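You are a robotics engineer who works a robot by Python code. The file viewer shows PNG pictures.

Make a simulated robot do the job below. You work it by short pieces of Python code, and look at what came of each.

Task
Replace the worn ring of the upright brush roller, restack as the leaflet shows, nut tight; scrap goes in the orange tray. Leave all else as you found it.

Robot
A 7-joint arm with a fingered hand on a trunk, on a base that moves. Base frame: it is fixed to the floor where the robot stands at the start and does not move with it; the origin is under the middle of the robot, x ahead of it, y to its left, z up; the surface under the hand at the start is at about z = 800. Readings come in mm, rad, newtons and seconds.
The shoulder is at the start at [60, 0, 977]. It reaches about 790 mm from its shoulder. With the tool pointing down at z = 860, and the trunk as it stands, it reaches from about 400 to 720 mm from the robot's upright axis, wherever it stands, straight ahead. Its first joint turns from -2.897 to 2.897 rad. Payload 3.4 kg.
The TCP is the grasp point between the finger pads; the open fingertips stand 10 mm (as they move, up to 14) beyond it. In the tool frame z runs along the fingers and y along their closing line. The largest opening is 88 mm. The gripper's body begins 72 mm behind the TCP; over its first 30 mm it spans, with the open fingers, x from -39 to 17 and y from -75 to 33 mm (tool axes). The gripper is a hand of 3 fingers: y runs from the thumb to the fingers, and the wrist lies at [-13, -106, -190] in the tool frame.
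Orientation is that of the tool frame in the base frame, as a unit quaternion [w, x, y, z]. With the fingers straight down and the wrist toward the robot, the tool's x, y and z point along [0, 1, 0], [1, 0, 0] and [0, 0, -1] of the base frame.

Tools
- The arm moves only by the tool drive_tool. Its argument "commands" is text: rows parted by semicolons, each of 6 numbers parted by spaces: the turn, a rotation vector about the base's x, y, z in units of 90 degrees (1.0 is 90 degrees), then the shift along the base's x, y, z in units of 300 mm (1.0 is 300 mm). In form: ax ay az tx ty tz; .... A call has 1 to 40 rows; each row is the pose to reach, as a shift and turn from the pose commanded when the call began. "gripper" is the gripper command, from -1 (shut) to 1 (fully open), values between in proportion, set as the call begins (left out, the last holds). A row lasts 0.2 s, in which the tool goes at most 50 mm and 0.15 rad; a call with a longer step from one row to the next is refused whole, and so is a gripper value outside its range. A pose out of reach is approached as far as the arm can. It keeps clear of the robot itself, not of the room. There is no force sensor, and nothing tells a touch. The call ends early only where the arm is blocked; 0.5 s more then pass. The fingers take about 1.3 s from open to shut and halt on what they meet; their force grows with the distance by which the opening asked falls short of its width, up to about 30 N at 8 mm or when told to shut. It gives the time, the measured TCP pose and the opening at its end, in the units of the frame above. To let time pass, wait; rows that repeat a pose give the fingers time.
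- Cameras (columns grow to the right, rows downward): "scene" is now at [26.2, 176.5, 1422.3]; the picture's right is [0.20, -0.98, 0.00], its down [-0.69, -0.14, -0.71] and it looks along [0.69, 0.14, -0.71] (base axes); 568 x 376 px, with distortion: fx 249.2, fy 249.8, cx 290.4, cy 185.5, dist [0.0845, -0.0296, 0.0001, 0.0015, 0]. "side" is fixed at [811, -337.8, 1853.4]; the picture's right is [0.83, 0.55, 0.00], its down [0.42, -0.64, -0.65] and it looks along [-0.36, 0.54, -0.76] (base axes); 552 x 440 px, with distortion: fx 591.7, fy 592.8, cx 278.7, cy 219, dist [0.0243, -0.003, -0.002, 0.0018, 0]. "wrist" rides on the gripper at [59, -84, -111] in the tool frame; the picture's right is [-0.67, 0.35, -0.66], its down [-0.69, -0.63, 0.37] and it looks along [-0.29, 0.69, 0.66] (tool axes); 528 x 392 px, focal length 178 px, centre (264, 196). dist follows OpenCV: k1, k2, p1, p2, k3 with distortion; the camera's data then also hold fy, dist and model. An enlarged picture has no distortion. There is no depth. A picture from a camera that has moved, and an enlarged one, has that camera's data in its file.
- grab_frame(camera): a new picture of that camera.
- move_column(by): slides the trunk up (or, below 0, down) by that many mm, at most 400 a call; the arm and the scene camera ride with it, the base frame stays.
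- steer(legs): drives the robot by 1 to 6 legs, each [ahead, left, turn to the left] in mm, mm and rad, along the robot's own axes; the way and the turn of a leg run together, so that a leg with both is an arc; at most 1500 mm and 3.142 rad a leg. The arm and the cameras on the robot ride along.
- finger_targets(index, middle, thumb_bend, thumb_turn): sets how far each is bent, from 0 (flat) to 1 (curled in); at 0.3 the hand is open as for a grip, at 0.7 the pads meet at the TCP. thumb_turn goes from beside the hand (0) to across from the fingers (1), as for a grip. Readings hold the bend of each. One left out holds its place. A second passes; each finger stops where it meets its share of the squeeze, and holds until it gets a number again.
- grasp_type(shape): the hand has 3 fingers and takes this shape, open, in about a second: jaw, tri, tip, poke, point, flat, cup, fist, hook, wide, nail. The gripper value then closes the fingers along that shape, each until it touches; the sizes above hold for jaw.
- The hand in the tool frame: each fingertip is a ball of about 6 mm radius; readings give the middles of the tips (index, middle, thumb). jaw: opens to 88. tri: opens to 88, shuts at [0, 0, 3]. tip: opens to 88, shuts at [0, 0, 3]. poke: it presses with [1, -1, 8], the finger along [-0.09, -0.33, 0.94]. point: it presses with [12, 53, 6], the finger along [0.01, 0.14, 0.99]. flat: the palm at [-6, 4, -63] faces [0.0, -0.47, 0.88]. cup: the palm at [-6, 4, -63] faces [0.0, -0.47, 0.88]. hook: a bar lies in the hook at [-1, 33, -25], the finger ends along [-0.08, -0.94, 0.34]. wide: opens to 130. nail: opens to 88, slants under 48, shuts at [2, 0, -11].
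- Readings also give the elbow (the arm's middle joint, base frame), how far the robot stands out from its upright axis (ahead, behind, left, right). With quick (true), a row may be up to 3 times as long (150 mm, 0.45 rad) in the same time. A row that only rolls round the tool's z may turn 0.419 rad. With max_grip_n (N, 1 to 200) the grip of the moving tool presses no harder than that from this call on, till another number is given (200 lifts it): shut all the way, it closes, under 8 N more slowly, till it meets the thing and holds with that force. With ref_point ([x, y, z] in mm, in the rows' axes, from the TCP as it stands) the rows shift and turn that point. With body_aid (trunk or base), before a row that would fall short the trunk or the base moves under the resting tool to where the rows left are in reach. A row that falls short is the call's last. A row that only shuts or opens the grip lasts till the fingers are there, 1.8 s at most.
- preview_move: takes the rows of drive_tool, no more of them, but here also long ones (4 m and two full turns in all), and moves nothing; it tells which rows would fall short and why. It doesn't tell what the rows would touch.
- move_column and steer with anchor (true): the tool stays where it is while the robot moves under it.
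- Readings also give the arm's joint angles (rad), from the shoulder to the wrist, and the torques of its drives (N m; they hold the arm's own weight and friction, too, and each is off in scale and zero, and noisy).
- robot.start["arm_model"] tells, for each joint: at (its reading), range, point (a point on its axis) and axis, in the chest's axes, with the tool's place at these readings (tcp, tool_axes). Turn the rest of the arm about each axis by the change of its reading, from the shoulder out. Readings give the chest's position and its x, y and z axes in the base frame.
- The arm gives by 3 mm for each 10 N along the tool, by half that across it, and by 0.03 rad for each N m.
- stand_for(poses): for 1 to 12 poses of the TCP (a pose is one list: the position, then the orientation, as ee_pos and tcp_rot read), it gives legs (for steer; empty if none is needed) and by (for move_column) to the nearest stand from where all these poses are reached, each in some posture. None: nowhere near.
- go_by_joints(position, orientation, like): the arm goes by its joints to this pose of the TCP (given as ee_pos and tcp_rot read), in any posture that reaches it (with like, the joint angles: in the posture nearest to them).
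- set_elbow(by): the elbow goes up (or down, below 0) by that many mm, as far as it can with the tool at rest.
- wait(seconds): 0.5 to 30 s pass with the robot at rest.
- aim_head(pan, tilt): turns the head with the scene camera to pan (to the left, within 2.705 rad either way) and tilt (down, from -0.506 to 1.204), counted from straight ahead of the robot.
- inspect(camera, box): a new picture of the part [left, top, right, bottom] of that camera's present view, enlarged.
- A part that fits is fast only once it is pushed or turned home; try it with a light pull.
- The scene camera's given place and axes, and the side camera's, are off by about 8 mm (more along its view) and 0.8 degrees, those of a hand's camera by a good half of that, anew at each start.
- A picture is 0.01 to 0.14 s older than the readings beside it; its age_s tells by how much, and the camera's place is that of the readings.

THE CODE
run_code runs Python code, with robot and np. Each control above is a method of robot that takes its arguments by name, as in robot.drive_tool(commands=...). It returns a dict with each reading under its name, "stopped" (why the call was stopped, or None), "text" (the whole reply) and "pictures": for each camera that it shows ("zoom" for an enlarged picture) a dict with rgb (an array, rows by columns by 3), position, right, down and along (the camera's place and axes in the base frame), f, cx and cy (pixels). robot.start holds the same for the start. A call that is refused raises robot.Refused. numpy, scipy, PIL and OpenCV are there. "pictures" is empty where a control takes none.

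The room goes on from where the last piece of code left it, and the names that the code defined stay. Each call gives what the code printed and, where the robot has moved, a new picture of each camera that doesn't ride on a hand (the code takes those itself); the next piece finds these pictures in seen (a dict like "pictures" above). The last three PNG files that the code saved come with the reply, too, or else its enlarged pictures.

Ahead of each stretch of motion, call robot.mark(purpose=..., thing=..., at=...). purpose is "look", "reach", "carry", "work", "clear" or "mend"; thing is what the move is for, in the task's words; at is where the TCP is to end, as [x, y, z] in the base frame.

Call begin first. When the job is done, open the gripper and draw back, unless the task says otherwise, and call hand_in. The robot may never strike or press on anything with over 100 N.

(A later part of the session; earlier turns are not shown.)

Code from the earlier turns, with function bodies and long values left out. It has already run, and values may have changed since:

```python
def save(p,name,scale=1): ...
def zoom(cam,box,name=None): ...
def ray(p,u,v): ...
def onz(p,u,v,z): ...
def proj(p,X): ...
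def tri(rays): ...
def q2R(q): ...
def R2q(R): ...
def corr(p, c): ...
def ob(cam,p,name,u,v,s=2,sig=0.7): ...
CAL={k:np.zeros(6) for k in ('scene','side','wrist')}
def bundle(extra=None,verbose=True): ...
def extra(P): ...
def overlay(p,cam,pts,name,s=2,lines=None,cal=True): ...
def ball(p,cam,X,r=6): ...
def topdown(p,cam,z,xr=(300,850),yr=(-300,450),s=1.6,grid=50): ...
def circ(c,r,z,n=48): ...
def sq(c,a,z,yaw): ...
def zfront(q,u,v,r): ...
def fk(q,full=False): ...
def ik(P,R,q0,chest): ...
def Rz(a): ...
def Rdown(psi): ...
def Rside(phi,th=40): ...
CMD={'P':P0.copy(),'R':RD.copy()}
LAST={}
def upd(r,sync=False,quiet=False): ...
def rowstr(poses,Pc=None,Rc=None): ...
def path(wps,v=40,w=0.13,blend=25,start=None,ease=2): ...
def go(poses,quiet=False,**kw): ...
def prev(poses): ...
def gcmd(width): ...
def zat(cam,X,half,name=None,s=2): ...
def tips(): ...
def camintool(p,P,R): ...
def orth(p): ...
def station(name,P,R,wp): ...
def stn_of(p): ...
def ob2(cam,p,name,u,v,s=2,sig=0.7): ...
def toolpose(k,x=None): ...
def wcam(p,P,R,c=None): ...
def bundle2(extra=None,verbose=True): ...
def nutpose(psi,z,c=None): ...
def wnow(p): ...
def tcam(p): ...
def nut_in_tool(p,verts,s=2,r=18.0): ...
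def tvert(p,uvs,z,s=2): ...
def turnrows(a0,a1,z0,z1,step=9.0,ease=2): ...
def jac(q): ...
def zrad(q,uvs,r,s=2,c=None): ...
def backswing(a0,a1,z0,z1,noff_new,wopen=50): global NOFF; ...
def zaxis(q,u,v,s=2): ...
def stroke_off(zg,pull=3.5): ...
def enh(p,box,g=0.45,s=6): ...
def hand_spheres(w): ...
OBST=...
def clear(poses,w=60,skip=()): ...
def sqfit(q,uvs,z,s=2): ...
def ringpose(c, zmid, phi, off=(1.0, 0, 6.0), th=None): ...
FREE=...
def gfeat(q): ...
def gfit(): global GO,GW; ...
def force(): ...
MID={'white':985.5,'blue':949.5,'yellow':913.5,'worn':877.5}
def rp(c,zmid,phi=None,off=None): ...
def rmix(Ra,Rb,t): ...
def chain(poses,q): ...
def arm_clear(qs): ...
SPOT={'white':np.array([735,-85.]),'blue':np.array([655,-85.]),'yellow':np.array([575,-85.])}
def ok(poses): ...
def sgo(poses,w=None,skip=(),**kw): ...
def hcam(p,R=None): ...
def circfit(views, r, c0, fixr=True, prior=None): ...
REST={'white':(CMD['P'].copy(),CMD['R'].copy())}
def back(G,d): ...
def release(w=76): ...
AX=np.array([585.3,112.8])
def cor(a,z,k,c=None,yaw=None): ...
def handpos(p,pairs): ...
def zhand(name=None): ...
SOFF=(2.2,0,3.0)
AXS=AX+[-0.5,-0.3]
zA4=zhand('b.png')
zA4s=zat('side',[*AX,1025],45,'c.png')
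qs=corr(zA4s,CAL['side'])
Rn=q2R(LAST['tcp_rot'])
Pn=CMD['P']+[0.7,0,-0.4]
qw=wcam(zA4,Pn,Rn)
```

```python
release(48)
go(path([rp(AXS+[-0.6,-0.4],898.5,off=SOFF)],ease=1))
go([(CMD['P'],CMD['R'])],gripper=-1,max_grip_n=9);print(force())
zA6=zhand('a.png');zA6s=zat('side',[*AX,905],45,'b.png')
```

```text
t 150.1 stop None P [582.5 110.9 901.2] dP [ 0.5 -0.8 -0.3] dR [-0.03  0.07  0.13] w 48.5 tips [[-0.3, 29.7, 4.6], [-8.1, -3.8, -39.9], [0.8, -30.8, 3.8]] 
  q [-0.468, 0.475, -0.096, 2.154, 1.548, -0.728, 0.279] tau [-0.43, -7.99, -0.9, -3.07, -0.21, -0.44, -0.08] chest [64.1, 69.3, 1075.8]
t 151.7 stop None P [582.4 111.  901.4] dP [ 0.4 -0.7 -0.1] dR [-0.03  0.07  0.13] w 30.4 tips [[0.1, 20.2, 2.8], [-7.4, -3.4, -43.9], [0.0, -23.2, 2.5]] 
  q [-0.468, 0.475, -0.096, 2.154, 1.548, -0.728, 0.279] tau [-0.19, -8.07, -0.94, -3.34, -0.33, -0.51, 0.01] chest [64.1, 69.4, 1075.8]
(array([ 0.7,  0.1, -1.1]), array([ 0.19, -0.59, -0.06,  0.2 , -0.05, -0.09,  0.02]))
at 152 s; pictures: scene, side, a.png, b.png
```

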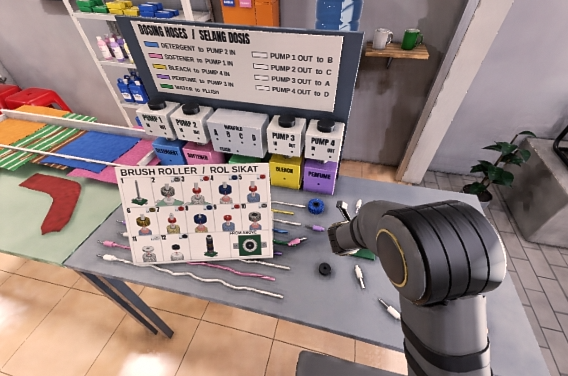

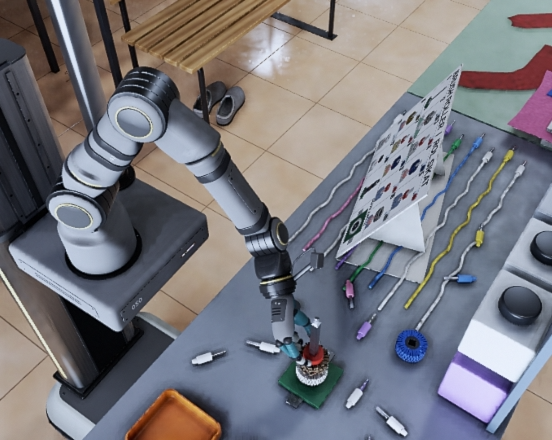

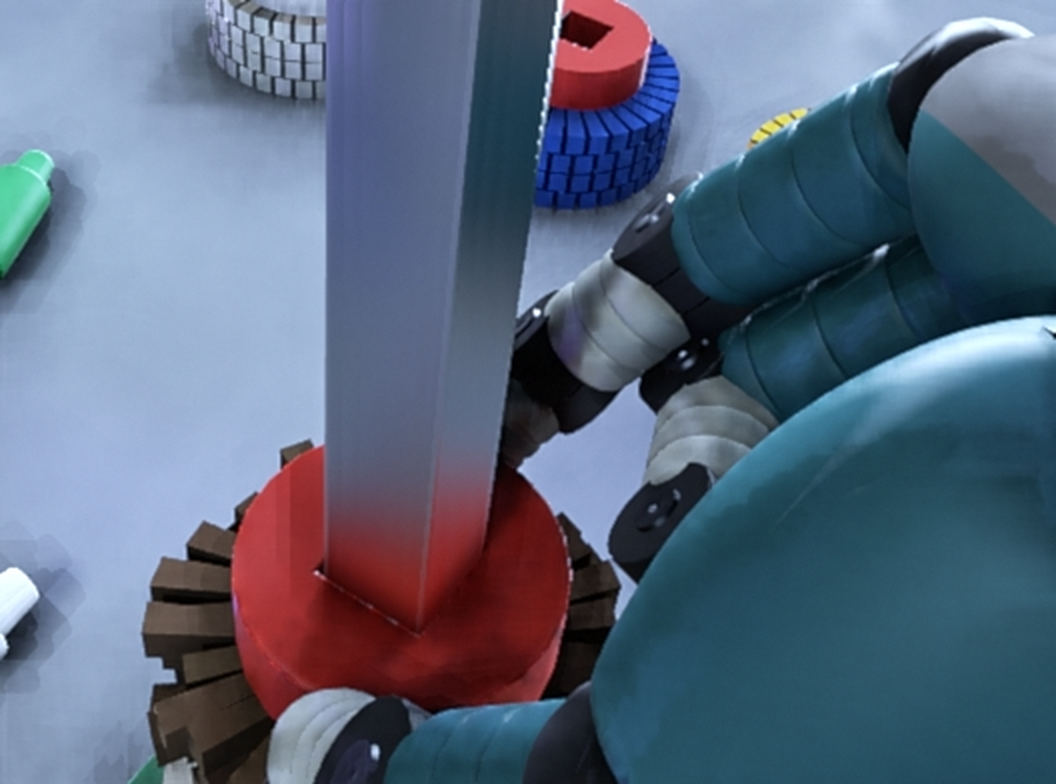

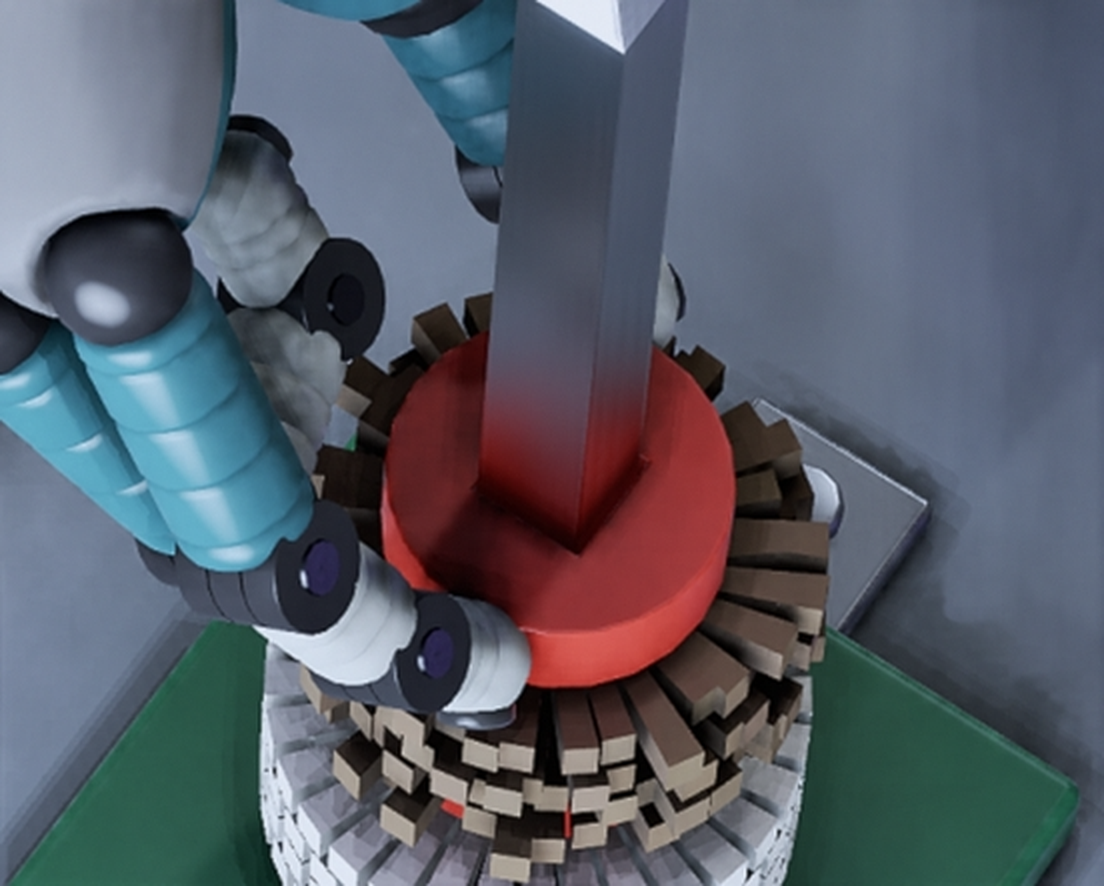

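```python
SOFF=(2.2,0,5.5)
AXS=AX+[-1.0,-0.6]
robot.mark(purpose='carry',thing='spacer',at=list(rp(SPOT['spA'],805.5,off=SOFF)[0]))
sgo(path([rp(AXS,1033,off=SOFF)],v=14));print(force())
zA7=zhand('b.png');zA7s=zat('side',[*AX,1030],40,'c.png')
```

```text
t 154.5 stop None P [ 582.2  111.6 1036.9] dP [ 0.1 -0.2 -1.6] dR [-0.03  0.07  0.13] w 28.7 tips [[0.1, 20.2, 2.8], [-7.1, -3.6, -49.6], [-0.2, -22.5, 2.5]] 
  q [-0.422, 0.106, -0.047, 2.1, 1.941, -0.829, -0.307] tau [-0.14, -6.47, -0.46, -4.78, -0.37, -0.22, -0.06] chest [64.0, 69.3, 1075.8]
(array([ 1.6, -0. , -1.3]), array([ 0.24, -0.92,  0.05, -0.09,  0.07, -0.07, -0.05]))
at 155 s; pictures: scene, side, b.png, c.png
```

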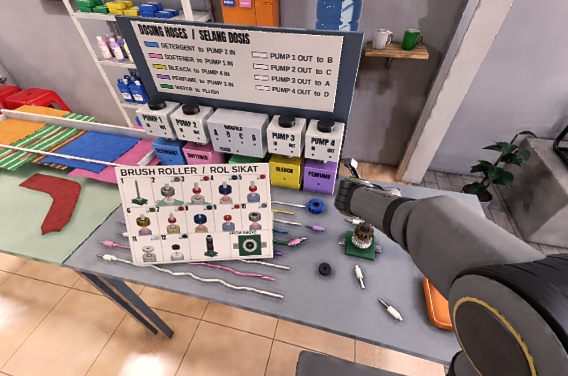

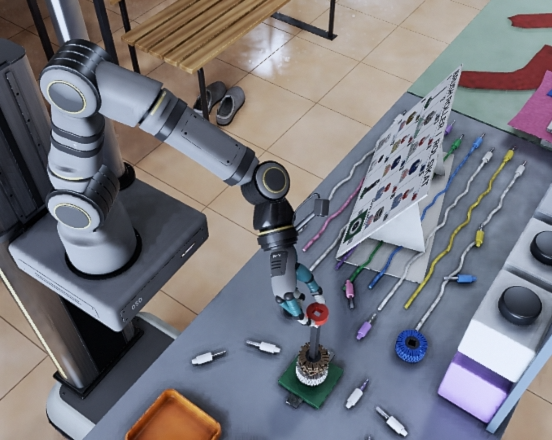

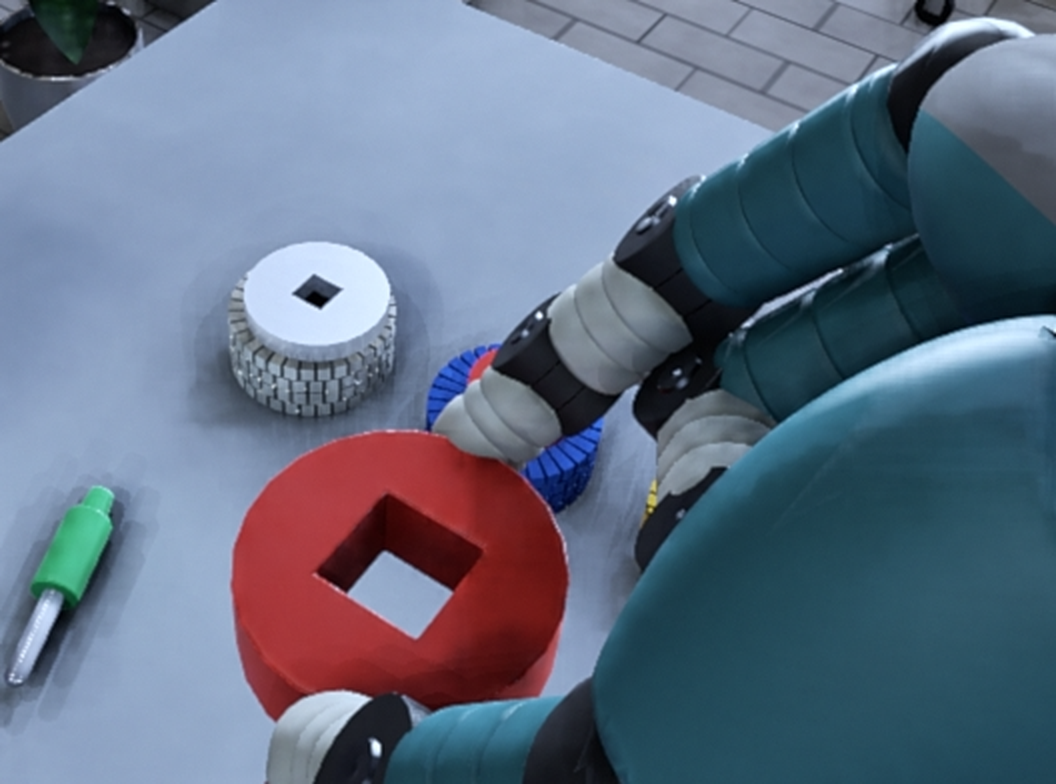

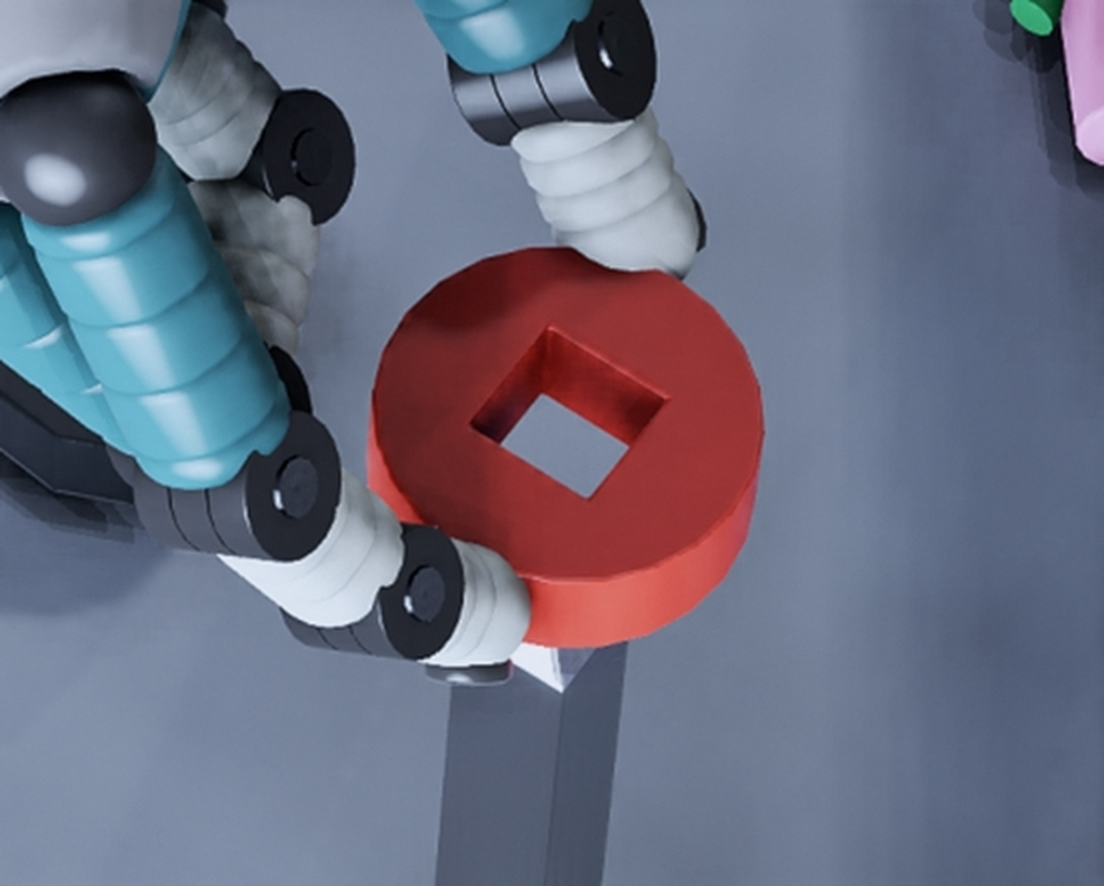

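```python
def hole3d(zw,zs,wuv,suv,Pn=None):
    # corners in the order fl,nl,nr,fr
    Rn=q2R(LAST['tcp_rot']);Pn=CMD['P']+[0.7,0,-0.4] if Pn is None else Pn
    qw=wcam(zw,Pn,Rn);qs=corr(zs,CAL['side'])
    H=np.array([tri([ray(qw,a[0]/2,a[1]/2),ray(qs,b[0]/2,b[1]/2)])[0] for a,b in zip(wuv,suv)])
    ex=(H[0]+H[3]-H[1]-H[2])/2;ey=(H[0]+H[1]-H[2]-H[3])/2
    print('centre',H.mean(0).round(2),'rel',(H.mean(0)-Pn).round(2),'yaw',np.degrees([np.arctan2(ex[1],ex[0]),np.arctan2(-ey[0],ey[1])]).round(1),'front up',np.degrees(ex[2]/13).round(1),'left up',np.degrees(ey[2]/13).round(1),'size',np.linalg.norm(ex).round(1),np.linalg.norm(ey).round(1))
    return H
hole3d(zA7,zA7s,[(314,573),(416,639),(485,551),(388,492)],[(671,398),(550,326),(469,426),(589,499)])
OBST['roller']=('cyl',585.3,112.8,29,890);OBST.pop('sp',None)
ZSP=805.7
pp=path([rp([555,200],1030,off=SOFF),rp(SPOT['spA'],900,off=SOFF),(*rp(SPOT['spA'],818,off=SOFF),28),(*rp(SPOT['spA'],ZSP+0.3,off=SOFF),5)],v=38,ease=2.5)
sgo(pp,32);print(force())
zA8=zhand('a.png');zA8s=zat('side',[*SPOT['spA'],810],40,'b.png')
```

```text
centre [ 585.99  112.51 1037.77] rel [ 3.16  0.69 -0.33] yaw [-2.8 -3.2] front up 0.6 left up -0.1 size 13.1 13.2
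clear {'table': (-2.3, 13, 1), 'roller': (57.3, 8, 5), 'stud': (6.7, 1, 1), 'leaflet': (43.2, 13, 12), 'plate': (13.8, 13, 4), 'nut': (22.7, 13, 8)}
t 157.8 stop None P [543.8 234.2 811.5] dP [ 1.  -0.4  0. ] dR [-0.03  0.07  0.13] w 28.7 tips [[0.1, 20.2, 2.8], [-7.1, -3.6, -49.6], [-0.2, -22.5, 2.5]] 
  q [-0.728, 0.846, 0.012, 1.913, 1.719, -0.922, 0.466] tau [-0.17, -9.29, -0.71, -2.09, -0.28, -0.25, -0.03] chest [64.8, 72.0, 1076.2]
(array([-0.1,  0.1,  1.2]), array([ 0.21,  0.03,  0.09,  0.81, -0.02,  0.23, -0.02]))
at 158 s; pictures: scene, side, a.png, b.png
```

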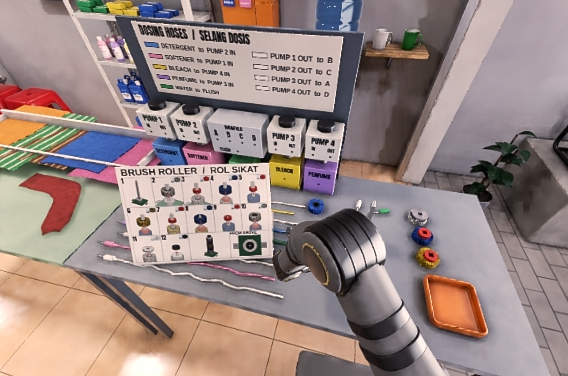

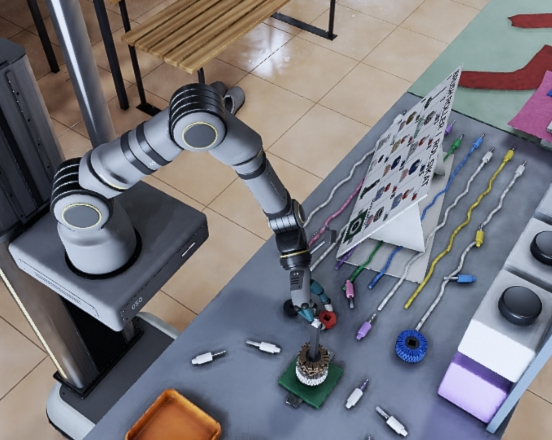

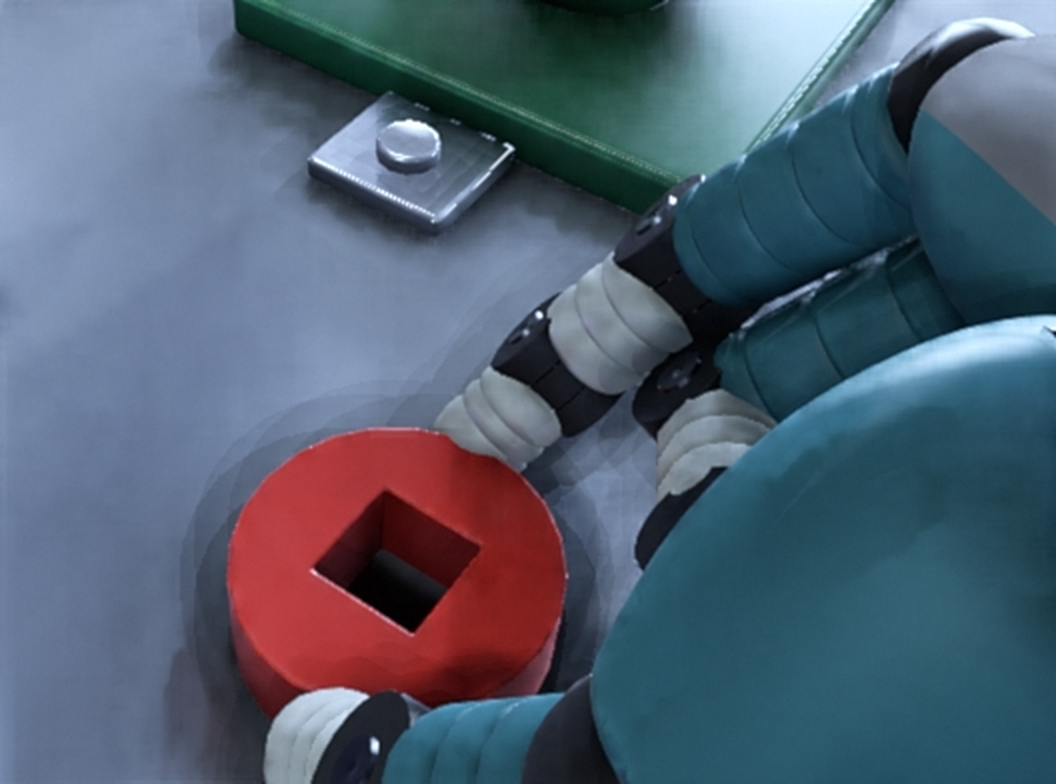

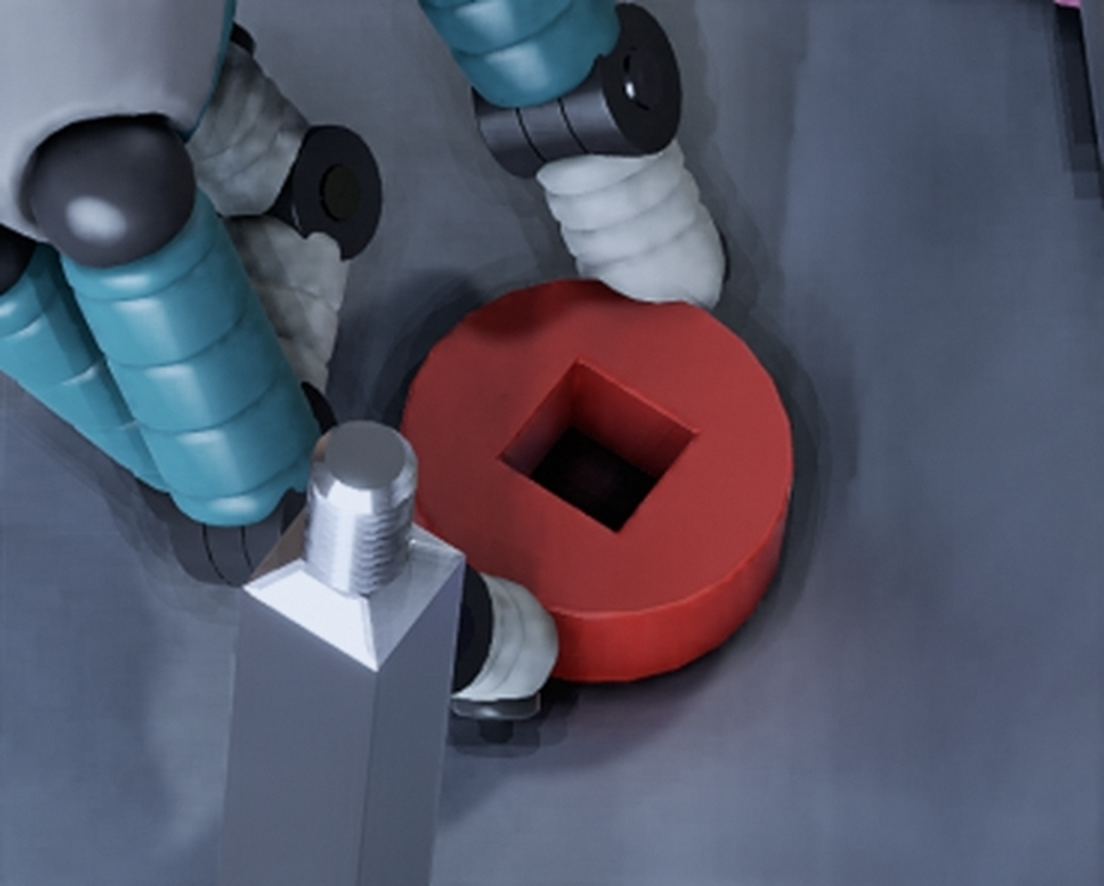

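```python
zTr=zat('scene',[440,-115,815],110,'a.png');zSp=zat('scene',[650,-85,820],90,'b.png')
REST['spA']=(CMD['P'].copy(),CMD['R'].copy())
robot.mark(purpose='clear',thing='spacer',at=list(REST['spA'][0]+[-5,0,50]))
release(50)
zA9=zhand();FREE.append((LAST['joint angles'],LAST['joint torques']))
OBST['spA']=('cyl',*SPOT['spA'],18,812)
AXC=AX+[-0.5,-1.0]
G=rp(AXC,MID['worn']+0.5)
pp=path([(REST['spA'][0]+[-5,0,45],G[1],20),([515,190,920],G[1]),back(G,90)],v=40)
clear(pp,50);assert ok(pp)
robot.mark(purpose='reach',thing='worn ring',at=list(G[0]))
go(pp)
upd(robot.grasp_type(shape='jaw'))
zA9s=zat('side',[*SPOT['spA'],810],40,'c.png')
```

```text
clear {'table': (2.5, 0, 1), 'roller': (42.6, 5, 0), 'stud': (36.2, 6, 0), 'leaflet': (43.2, 1, 12), 'plate': (8.2, 0, 4), 'nut': (27.3, 0, 8), 'spA': (6.4, 0, 2)}
t 161.8 stop None P [528.   98.9 952.3] dP [ 0.9 -2.7 -0.6] dR [-0.03  0.07  0.13] w 52.4 tips [[0.0, 30.6, 3.9], [-7.8, -3.0, -40.1], [-0.4, -32.4, 3.0]] 
  q [-0.504, 0.162, -0.096, 2.386, 1.642, -0.768, 0.162] tau [-0.34, -5.61, -0.58, -3.27, -0.22, -0.48, -0.07] chest [64.7, 71.7, 1076.2]
t 162.7 stop None P [528.   98.9 952.6] dP [ 0.9 -2.7 -0.3] dR [-0.03  0.07  0.13] w 79.6 tips [[4.2, 48.9, 1.6], [-8.9, 45.1, 4.4], [-0.1, -50.1, 0.9]] 
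  q [-0.506, 0.161, -0.096, 2.386, 1.644, -0.77, 0.162] tau [-0.21, -5.41, -0.43, -3.54, -0.31, -0.42, -0.05] chest [64.7, 71.7, 1076.2]
at 163 s; pictures: scene, side, a.png, b.png, c.png
```

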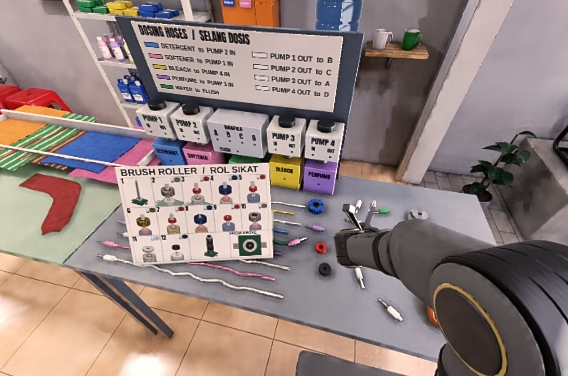

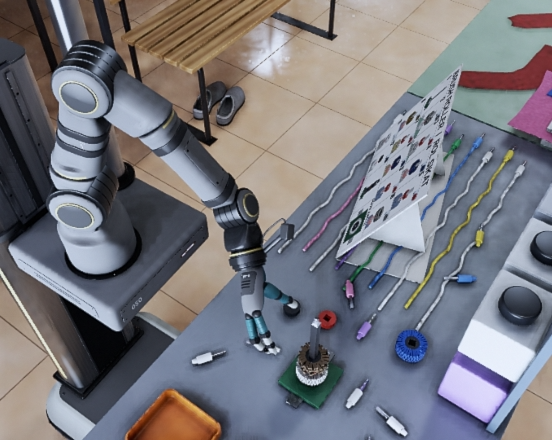

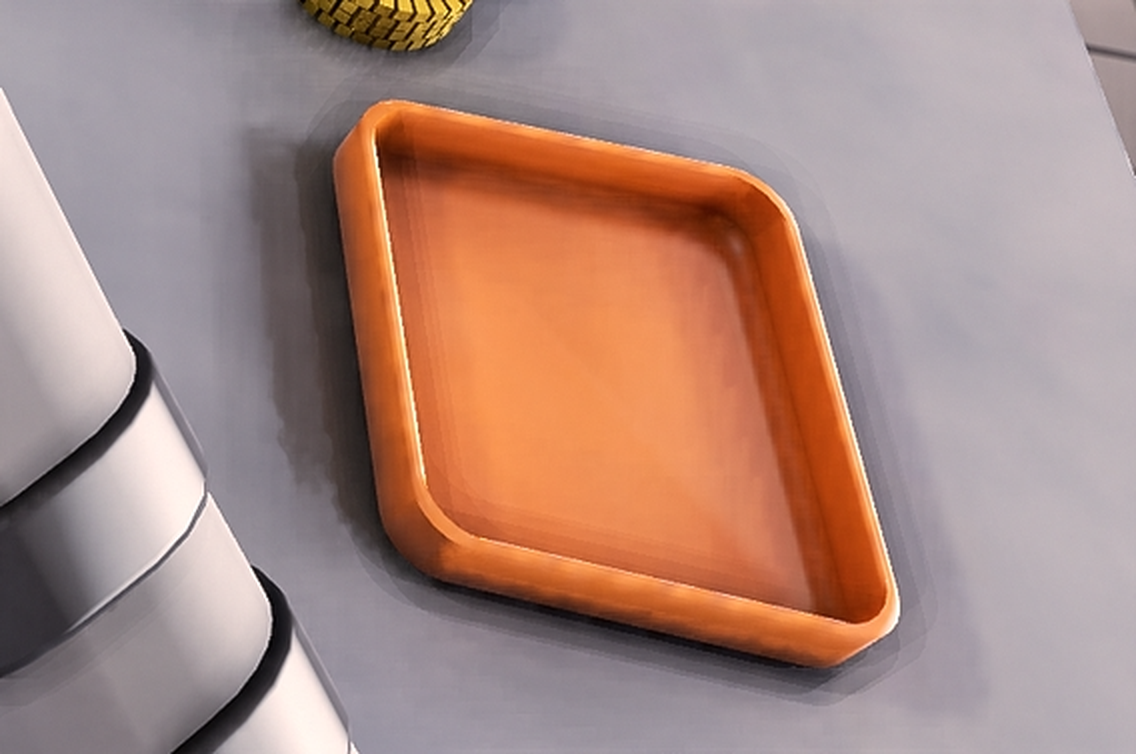

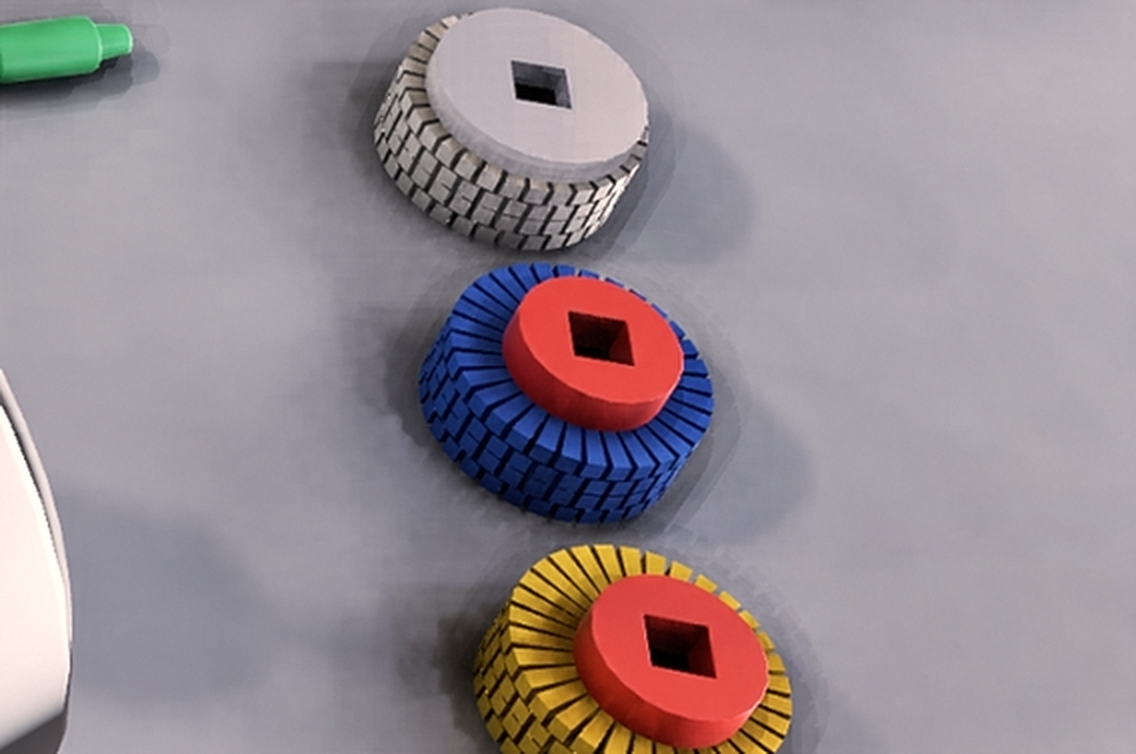

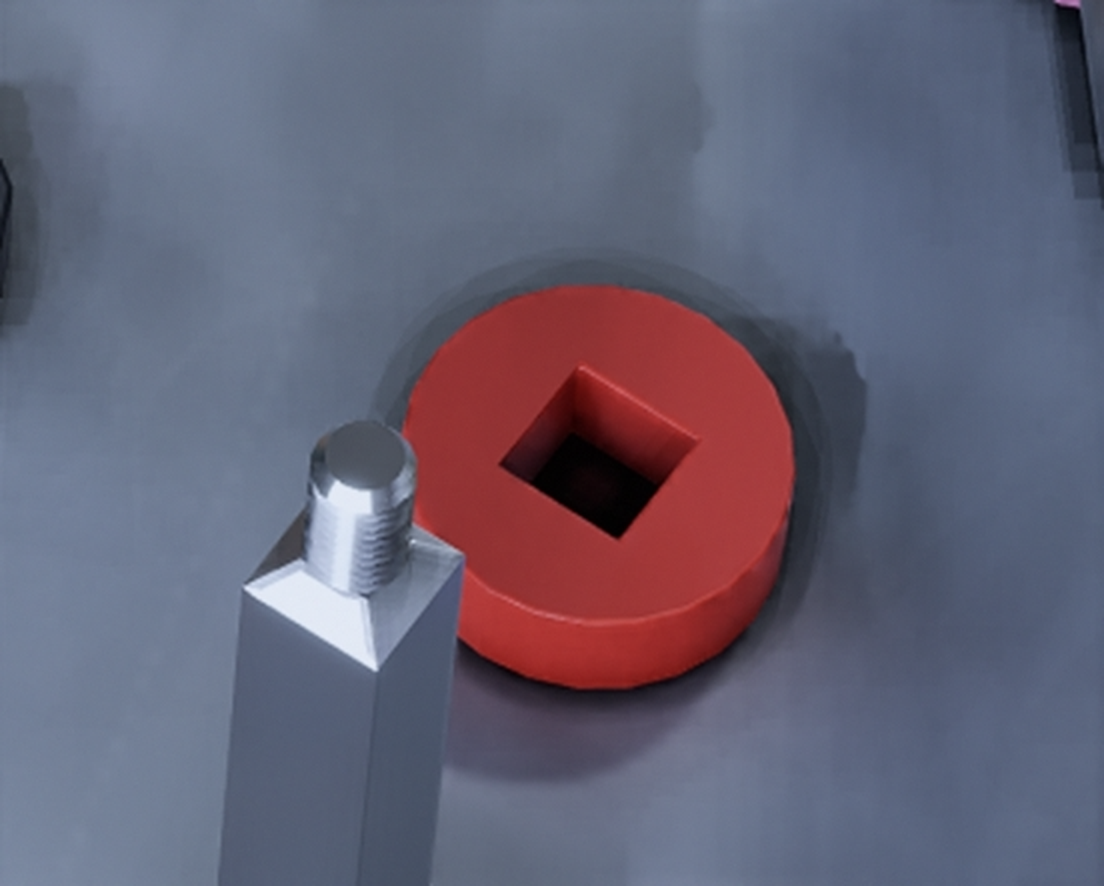

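```python
q=corr(zTr,CAL['scene2'])
b=onz(q,620/2,622/2,799.5);print('near bottom',b.round(1))
o,d=ray(q,640/2,580/2);t=(b[0]-o[0])/d[0];print('rim',(o+t*d).round(1))
for z in (822,826):
    print(z,[onz(q,u/2,v/2,z).round()[:2].tolist() for u,v in((392,280),(580,145),(840,400),(650,575))])
print('spA',sqfit(corr(zA9s,CAL['side']),[(701,438),(582,364),(499,464),(620,540)],811.7))
q=corr(zSp,CAL['scene2'])
print('washer',sqfit(q,[(511,61),(515,98),(572,108),(566,69)],831.5));print('spC',sqfit(q,[(569,312),(574,353),(634,365),(627,321)],835.5));print('spB',sqfit(q,[(644,615),(650,665),(716,678),(708,626)],835.5))
TRAY=np.array([440,-114.])
for phi in (-10,-25,-40):
    pp=path([(*back(G,20),25),(*G,10),rp(AXC,1040),rp([500,-30],1000,phi=(phi+10)/2),rp(TRAY,900,phi=phi),rp(TRAY,815,phi=phi)])
    print(phi,ok(pp))
    qs_=chain(pp[::2]+[pp[-1]],LAST['joint angles']);print(qs_[-1][0].round(2),max(e for q_,e in qs_))
```

```text
near bottom [ 381.8 -117.1  799.5]
rim [ 381.8 -109.9  828.9]
822 [[457.0, -64.0], [510.0, -127.0], [445.0, -180.0], [386.0, -116.0]]
826 [[454.0, -62.0], [508.0, -125.0], [443.0, -178.0], [385.0, -114.0]]
spA (array([547.97, 235.83, 811.7 ]), [(13.04, -3.4), (13.28, -4.3), (13.23, -3.5), (13.29, -3.5)])
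washer (array([733.76, -85.16, 831.5 ]), [(12.38, -4.5), (13.4, -3.0), (12.91, -3.2), (13.13, -0.7)])
spC (array([652.63, -84.1 , 835.5 ]), [(11.99, -4.2), (13.09, -4.1), (12.74, -3.2), (12.88, -0.7)])
spB (array([570.87, -86.21, 835.5 ]), [(12.67, -4.7), (13.36, -2.8), (13.05, -3.8), (13.17, -1.1)])
would fall short: row 16, 17, 18, 19, 20, 21 (row 16: joint 4 at its end (1 is at the shoulder); short by 19.0 mm and 0.017 rad; another posture of the arm reaches the last pose; with body_aid the robot looks for a place from which the rows are in reach)
-10 False
[ 1.57  1.33  1.01  2.53  0.44 -1.56  0.05] 16.7565972585194
-25 True
[-0.14  0.66 -0.25  2.42  1.27 -0.75  0.92] 0.0016597471436230998
-40 True
[-0.23  0.71 -0.28  2.27  1.77 -0.75  0.68] 0.0012004310512547102
at 163 s; pictures: scene, side
```

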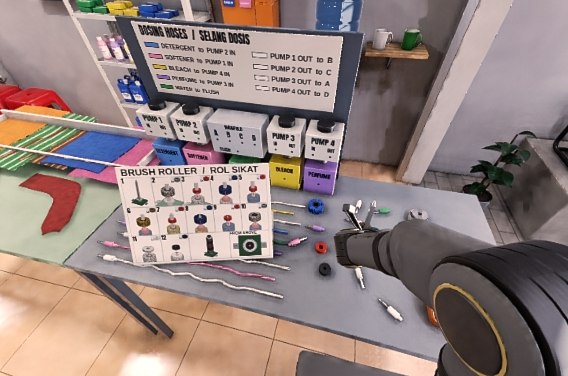

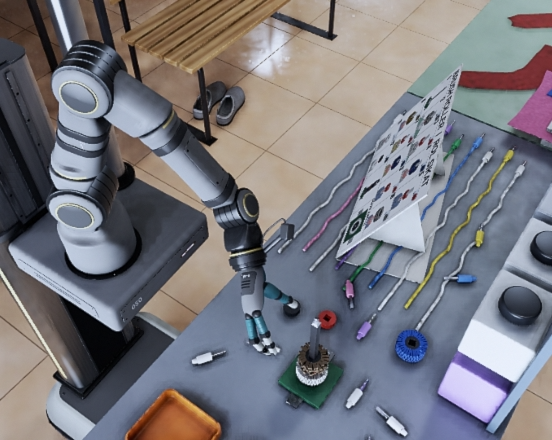

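```python
OBST.pop('tray',None)
OBST.update({'tn':('box',379,386,-185,-55,830),'tf':('box',505,512,-185,-55,830),'tl':('box',379,512,-62,-54,830),'tr':('box',379,512,-185,-177,830)})
sgo(path([(*back(G,25),25),(*G,10)]),76,gripper=gcmd(76))
zO1=zat('wrist',[*AX,930],85,'a.png')
go([(CMD['P'],CMD['R'])],gripper=-1,max_grip_n=14);print(force())
zO2=zhand('b.png');zO2s=zat('side',[*AX,885],50,'c.png')
for phi,T in ((-35,[452,-120]),(-30,[452,-122]),(-40,[455,-119])):
    clear([rp(T,815,phi=phi)],68)
```

```text
clear {'roller': (7.1, 6, 2), 'stud': (21.3, 7, 7)}
t 165.0 stop None P [584.9 111.9 884.8] dP [0.8 0.2 0.8] dR [-0.03  0.07  0.13] w 74.5 tips [[4.7, 43.9, 3.2], [-8.2, 44.3, 2.4], [0.9, -44.8, 2.4]] 
  q [-0.515, 0.545, -0.147, 2.131, 1.517, -0.705, 0.349] tau [-0.35, -7.58, -1.02, -3.16, -0.25, -0.46, -0.08] chest [64.9, 71.8, 1076.4]
t 166.6 stop None P [584.9 112.2 884.5] dP [0.8 0.5 0.5] dR [-0.03  0.07  0.13] w 51.1 tips [[5.7, 31.0, 3.1], [-8.8, 31.7, 2.5], [-0.8, -33.2, 2.3]] 
  q [-0.515, 0.545, -0.145, 2.131, 1.517, -0.705, 0.349] tau [-0.17, -7.41, -1.3, -2.95, -0.19, -0.55, -0.05] chest [64.9, 71.8, 1076.4]
(array([0.6, 0.6, 0.3]), array([ 0.21,  0.39, -0.23,  0.43,  0.06, -0.1 , -0.04]))
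clear {'table': (7.2, 0, 1), 'tn': (5.7, 0, 6), 'tf': (22.6, 0, 2), 'tl': (4.0, 0, 9), 'tr': (12.3, 0, 3)}
clear {'table': (7.2, 0, 1), 'tn': (7.6, 0, 6), 'tf': (25.5, 0, 2), 'tl': (4.5, 0, 9), 'tr': (7.9, 0, 3)}
clear {'table': (7.2, 0, 1), 'yellow': (57.9, 0, 2), 'tn': (6.9, 0, 6), 'tf': (16.8, 0, 2), 'tl': (4.8, 0, 9), 'tr': (16.0, 0, 3)}
at 167 s; pictures: scene, side, a.png, b.png, c.png
```

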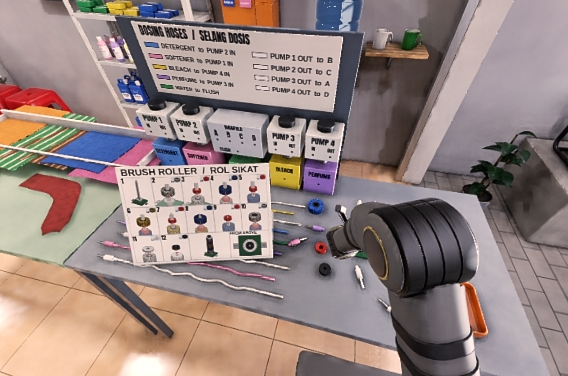

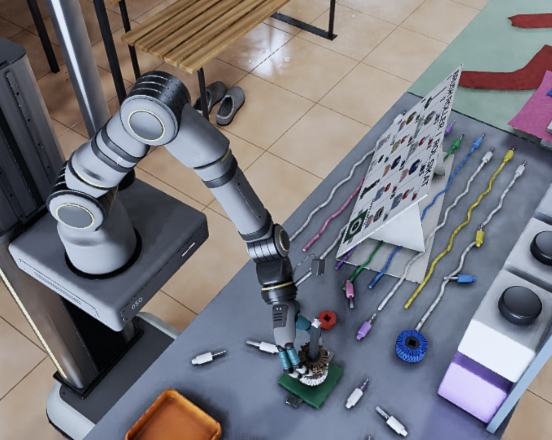

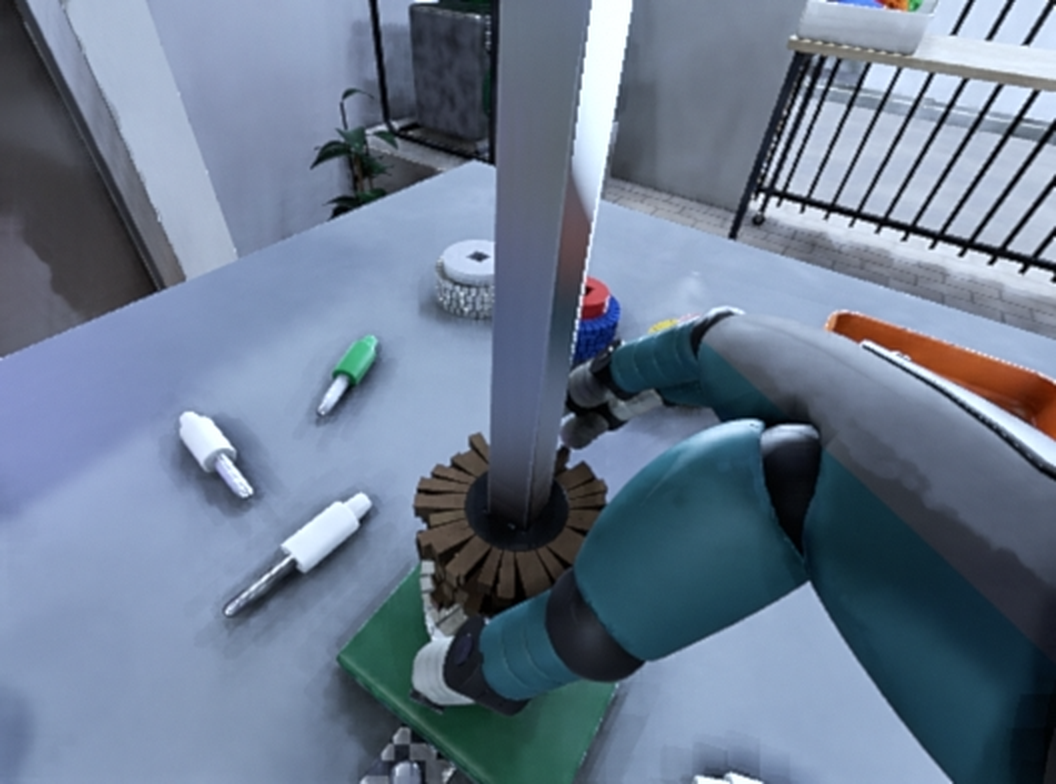

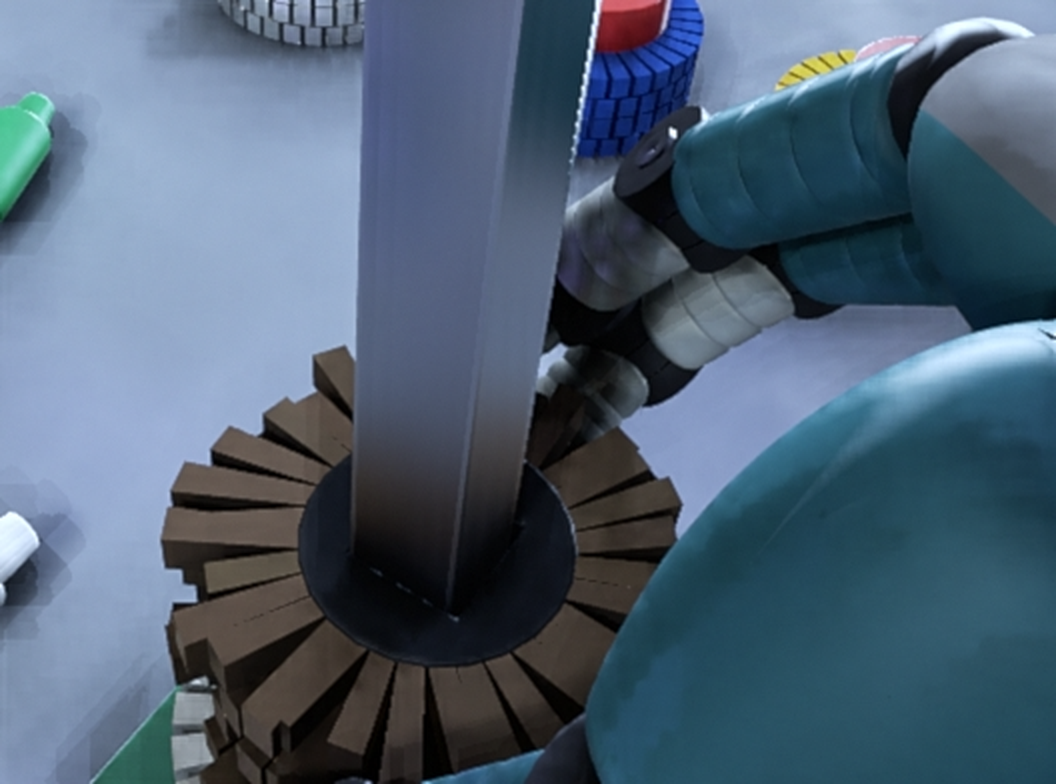

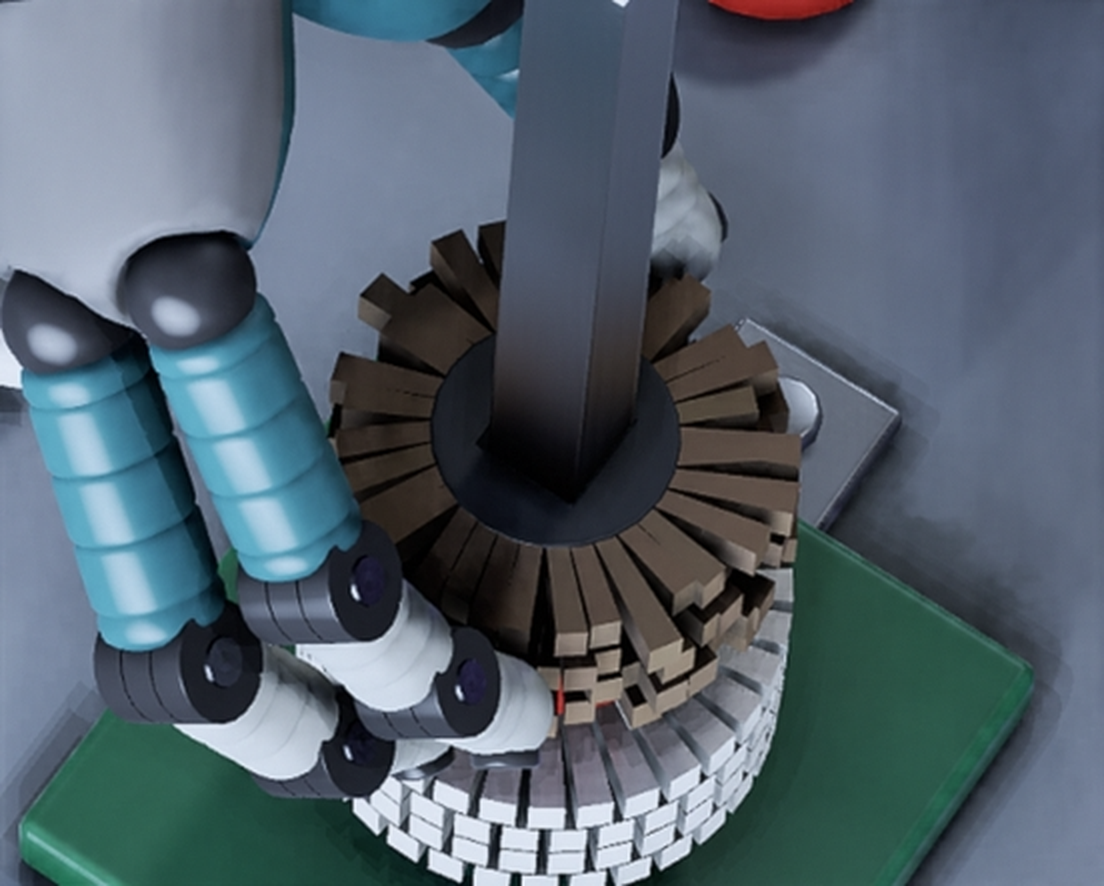

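```python
TRAY=np.array([455,-124.]);PT=-38
OBST['roller']=('cyl',585.3,112.8,29,854);OBST['sp']=('cyl',585.3,112.8,18,866)
robot.mark(purpose='carry',thing='worn ring',at=list(rp(TRAY,815,phi=PT)[0]))
pp=path([(*rp(AXC,1050),15),rp([520,-20],1030,phi=-18),rp(TRAY,890,phi=PT),(*rp(TRAY,830,phi=PT),22),(*rp(TRAY,817,phi=PT),6)],v=40)
print([(p[0]-rp(AXC,0)[0]).round(1).tolist() for p in pp[9:15]])
sgo(pp,52);print(force())
zO3=zat('wrist',[*TRAY,815],90,'a.png');zO3s=zat('side',[*AX,900],90,'b.png')
```

```text
[[-0.0, 0.0, 1012.2], [-0.0, 0.0, 1027.0], [-0.9, -1.8, 1040.8], [-9.0, -18.3, 1046.1], [-24.7, -50.1, 1042.4], [-41.6, -84.5, 1037.1]]
clear {'table': (9.2, 26, 1), 'roller': (19.2, 0, 1), 'stud': (15.1, 0, 2), 'tn': (10.6, 26, 6), 'tf': (22.8, 24, 2), 'tl': (15.5, 26, 9), 'tr': (16.6, 26, 3), 'sp': (13.8, 0, 1)}
t 172.8 stop None P [ 454.7 -123.8  823.7] dP [ 0.3 -0.2  0.7] dR [-0.13 -0.05  0.06] w 51.1 tips [[4.8, 30.1, 2.9], [-9.2, 30.8, 3.6], [0.7, -32.9, 2.7]] 
  q [-0.229, 0.724, -0.321, 2.234, 1.744, -0.714, 0.644] tau [-0.61, -7.48, -1.52, -1.5, -0.09, -0.51, -0.02] chest [65.7, 69.9, 1077.1]
(array([ 1.3, -1.4, -0.7]), array([-0.23,  0.04,  0.26,  0.67,  0.07,  0.01, -0.01]))
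at 173 s; pictures: scene, side, a.png, b.png
```

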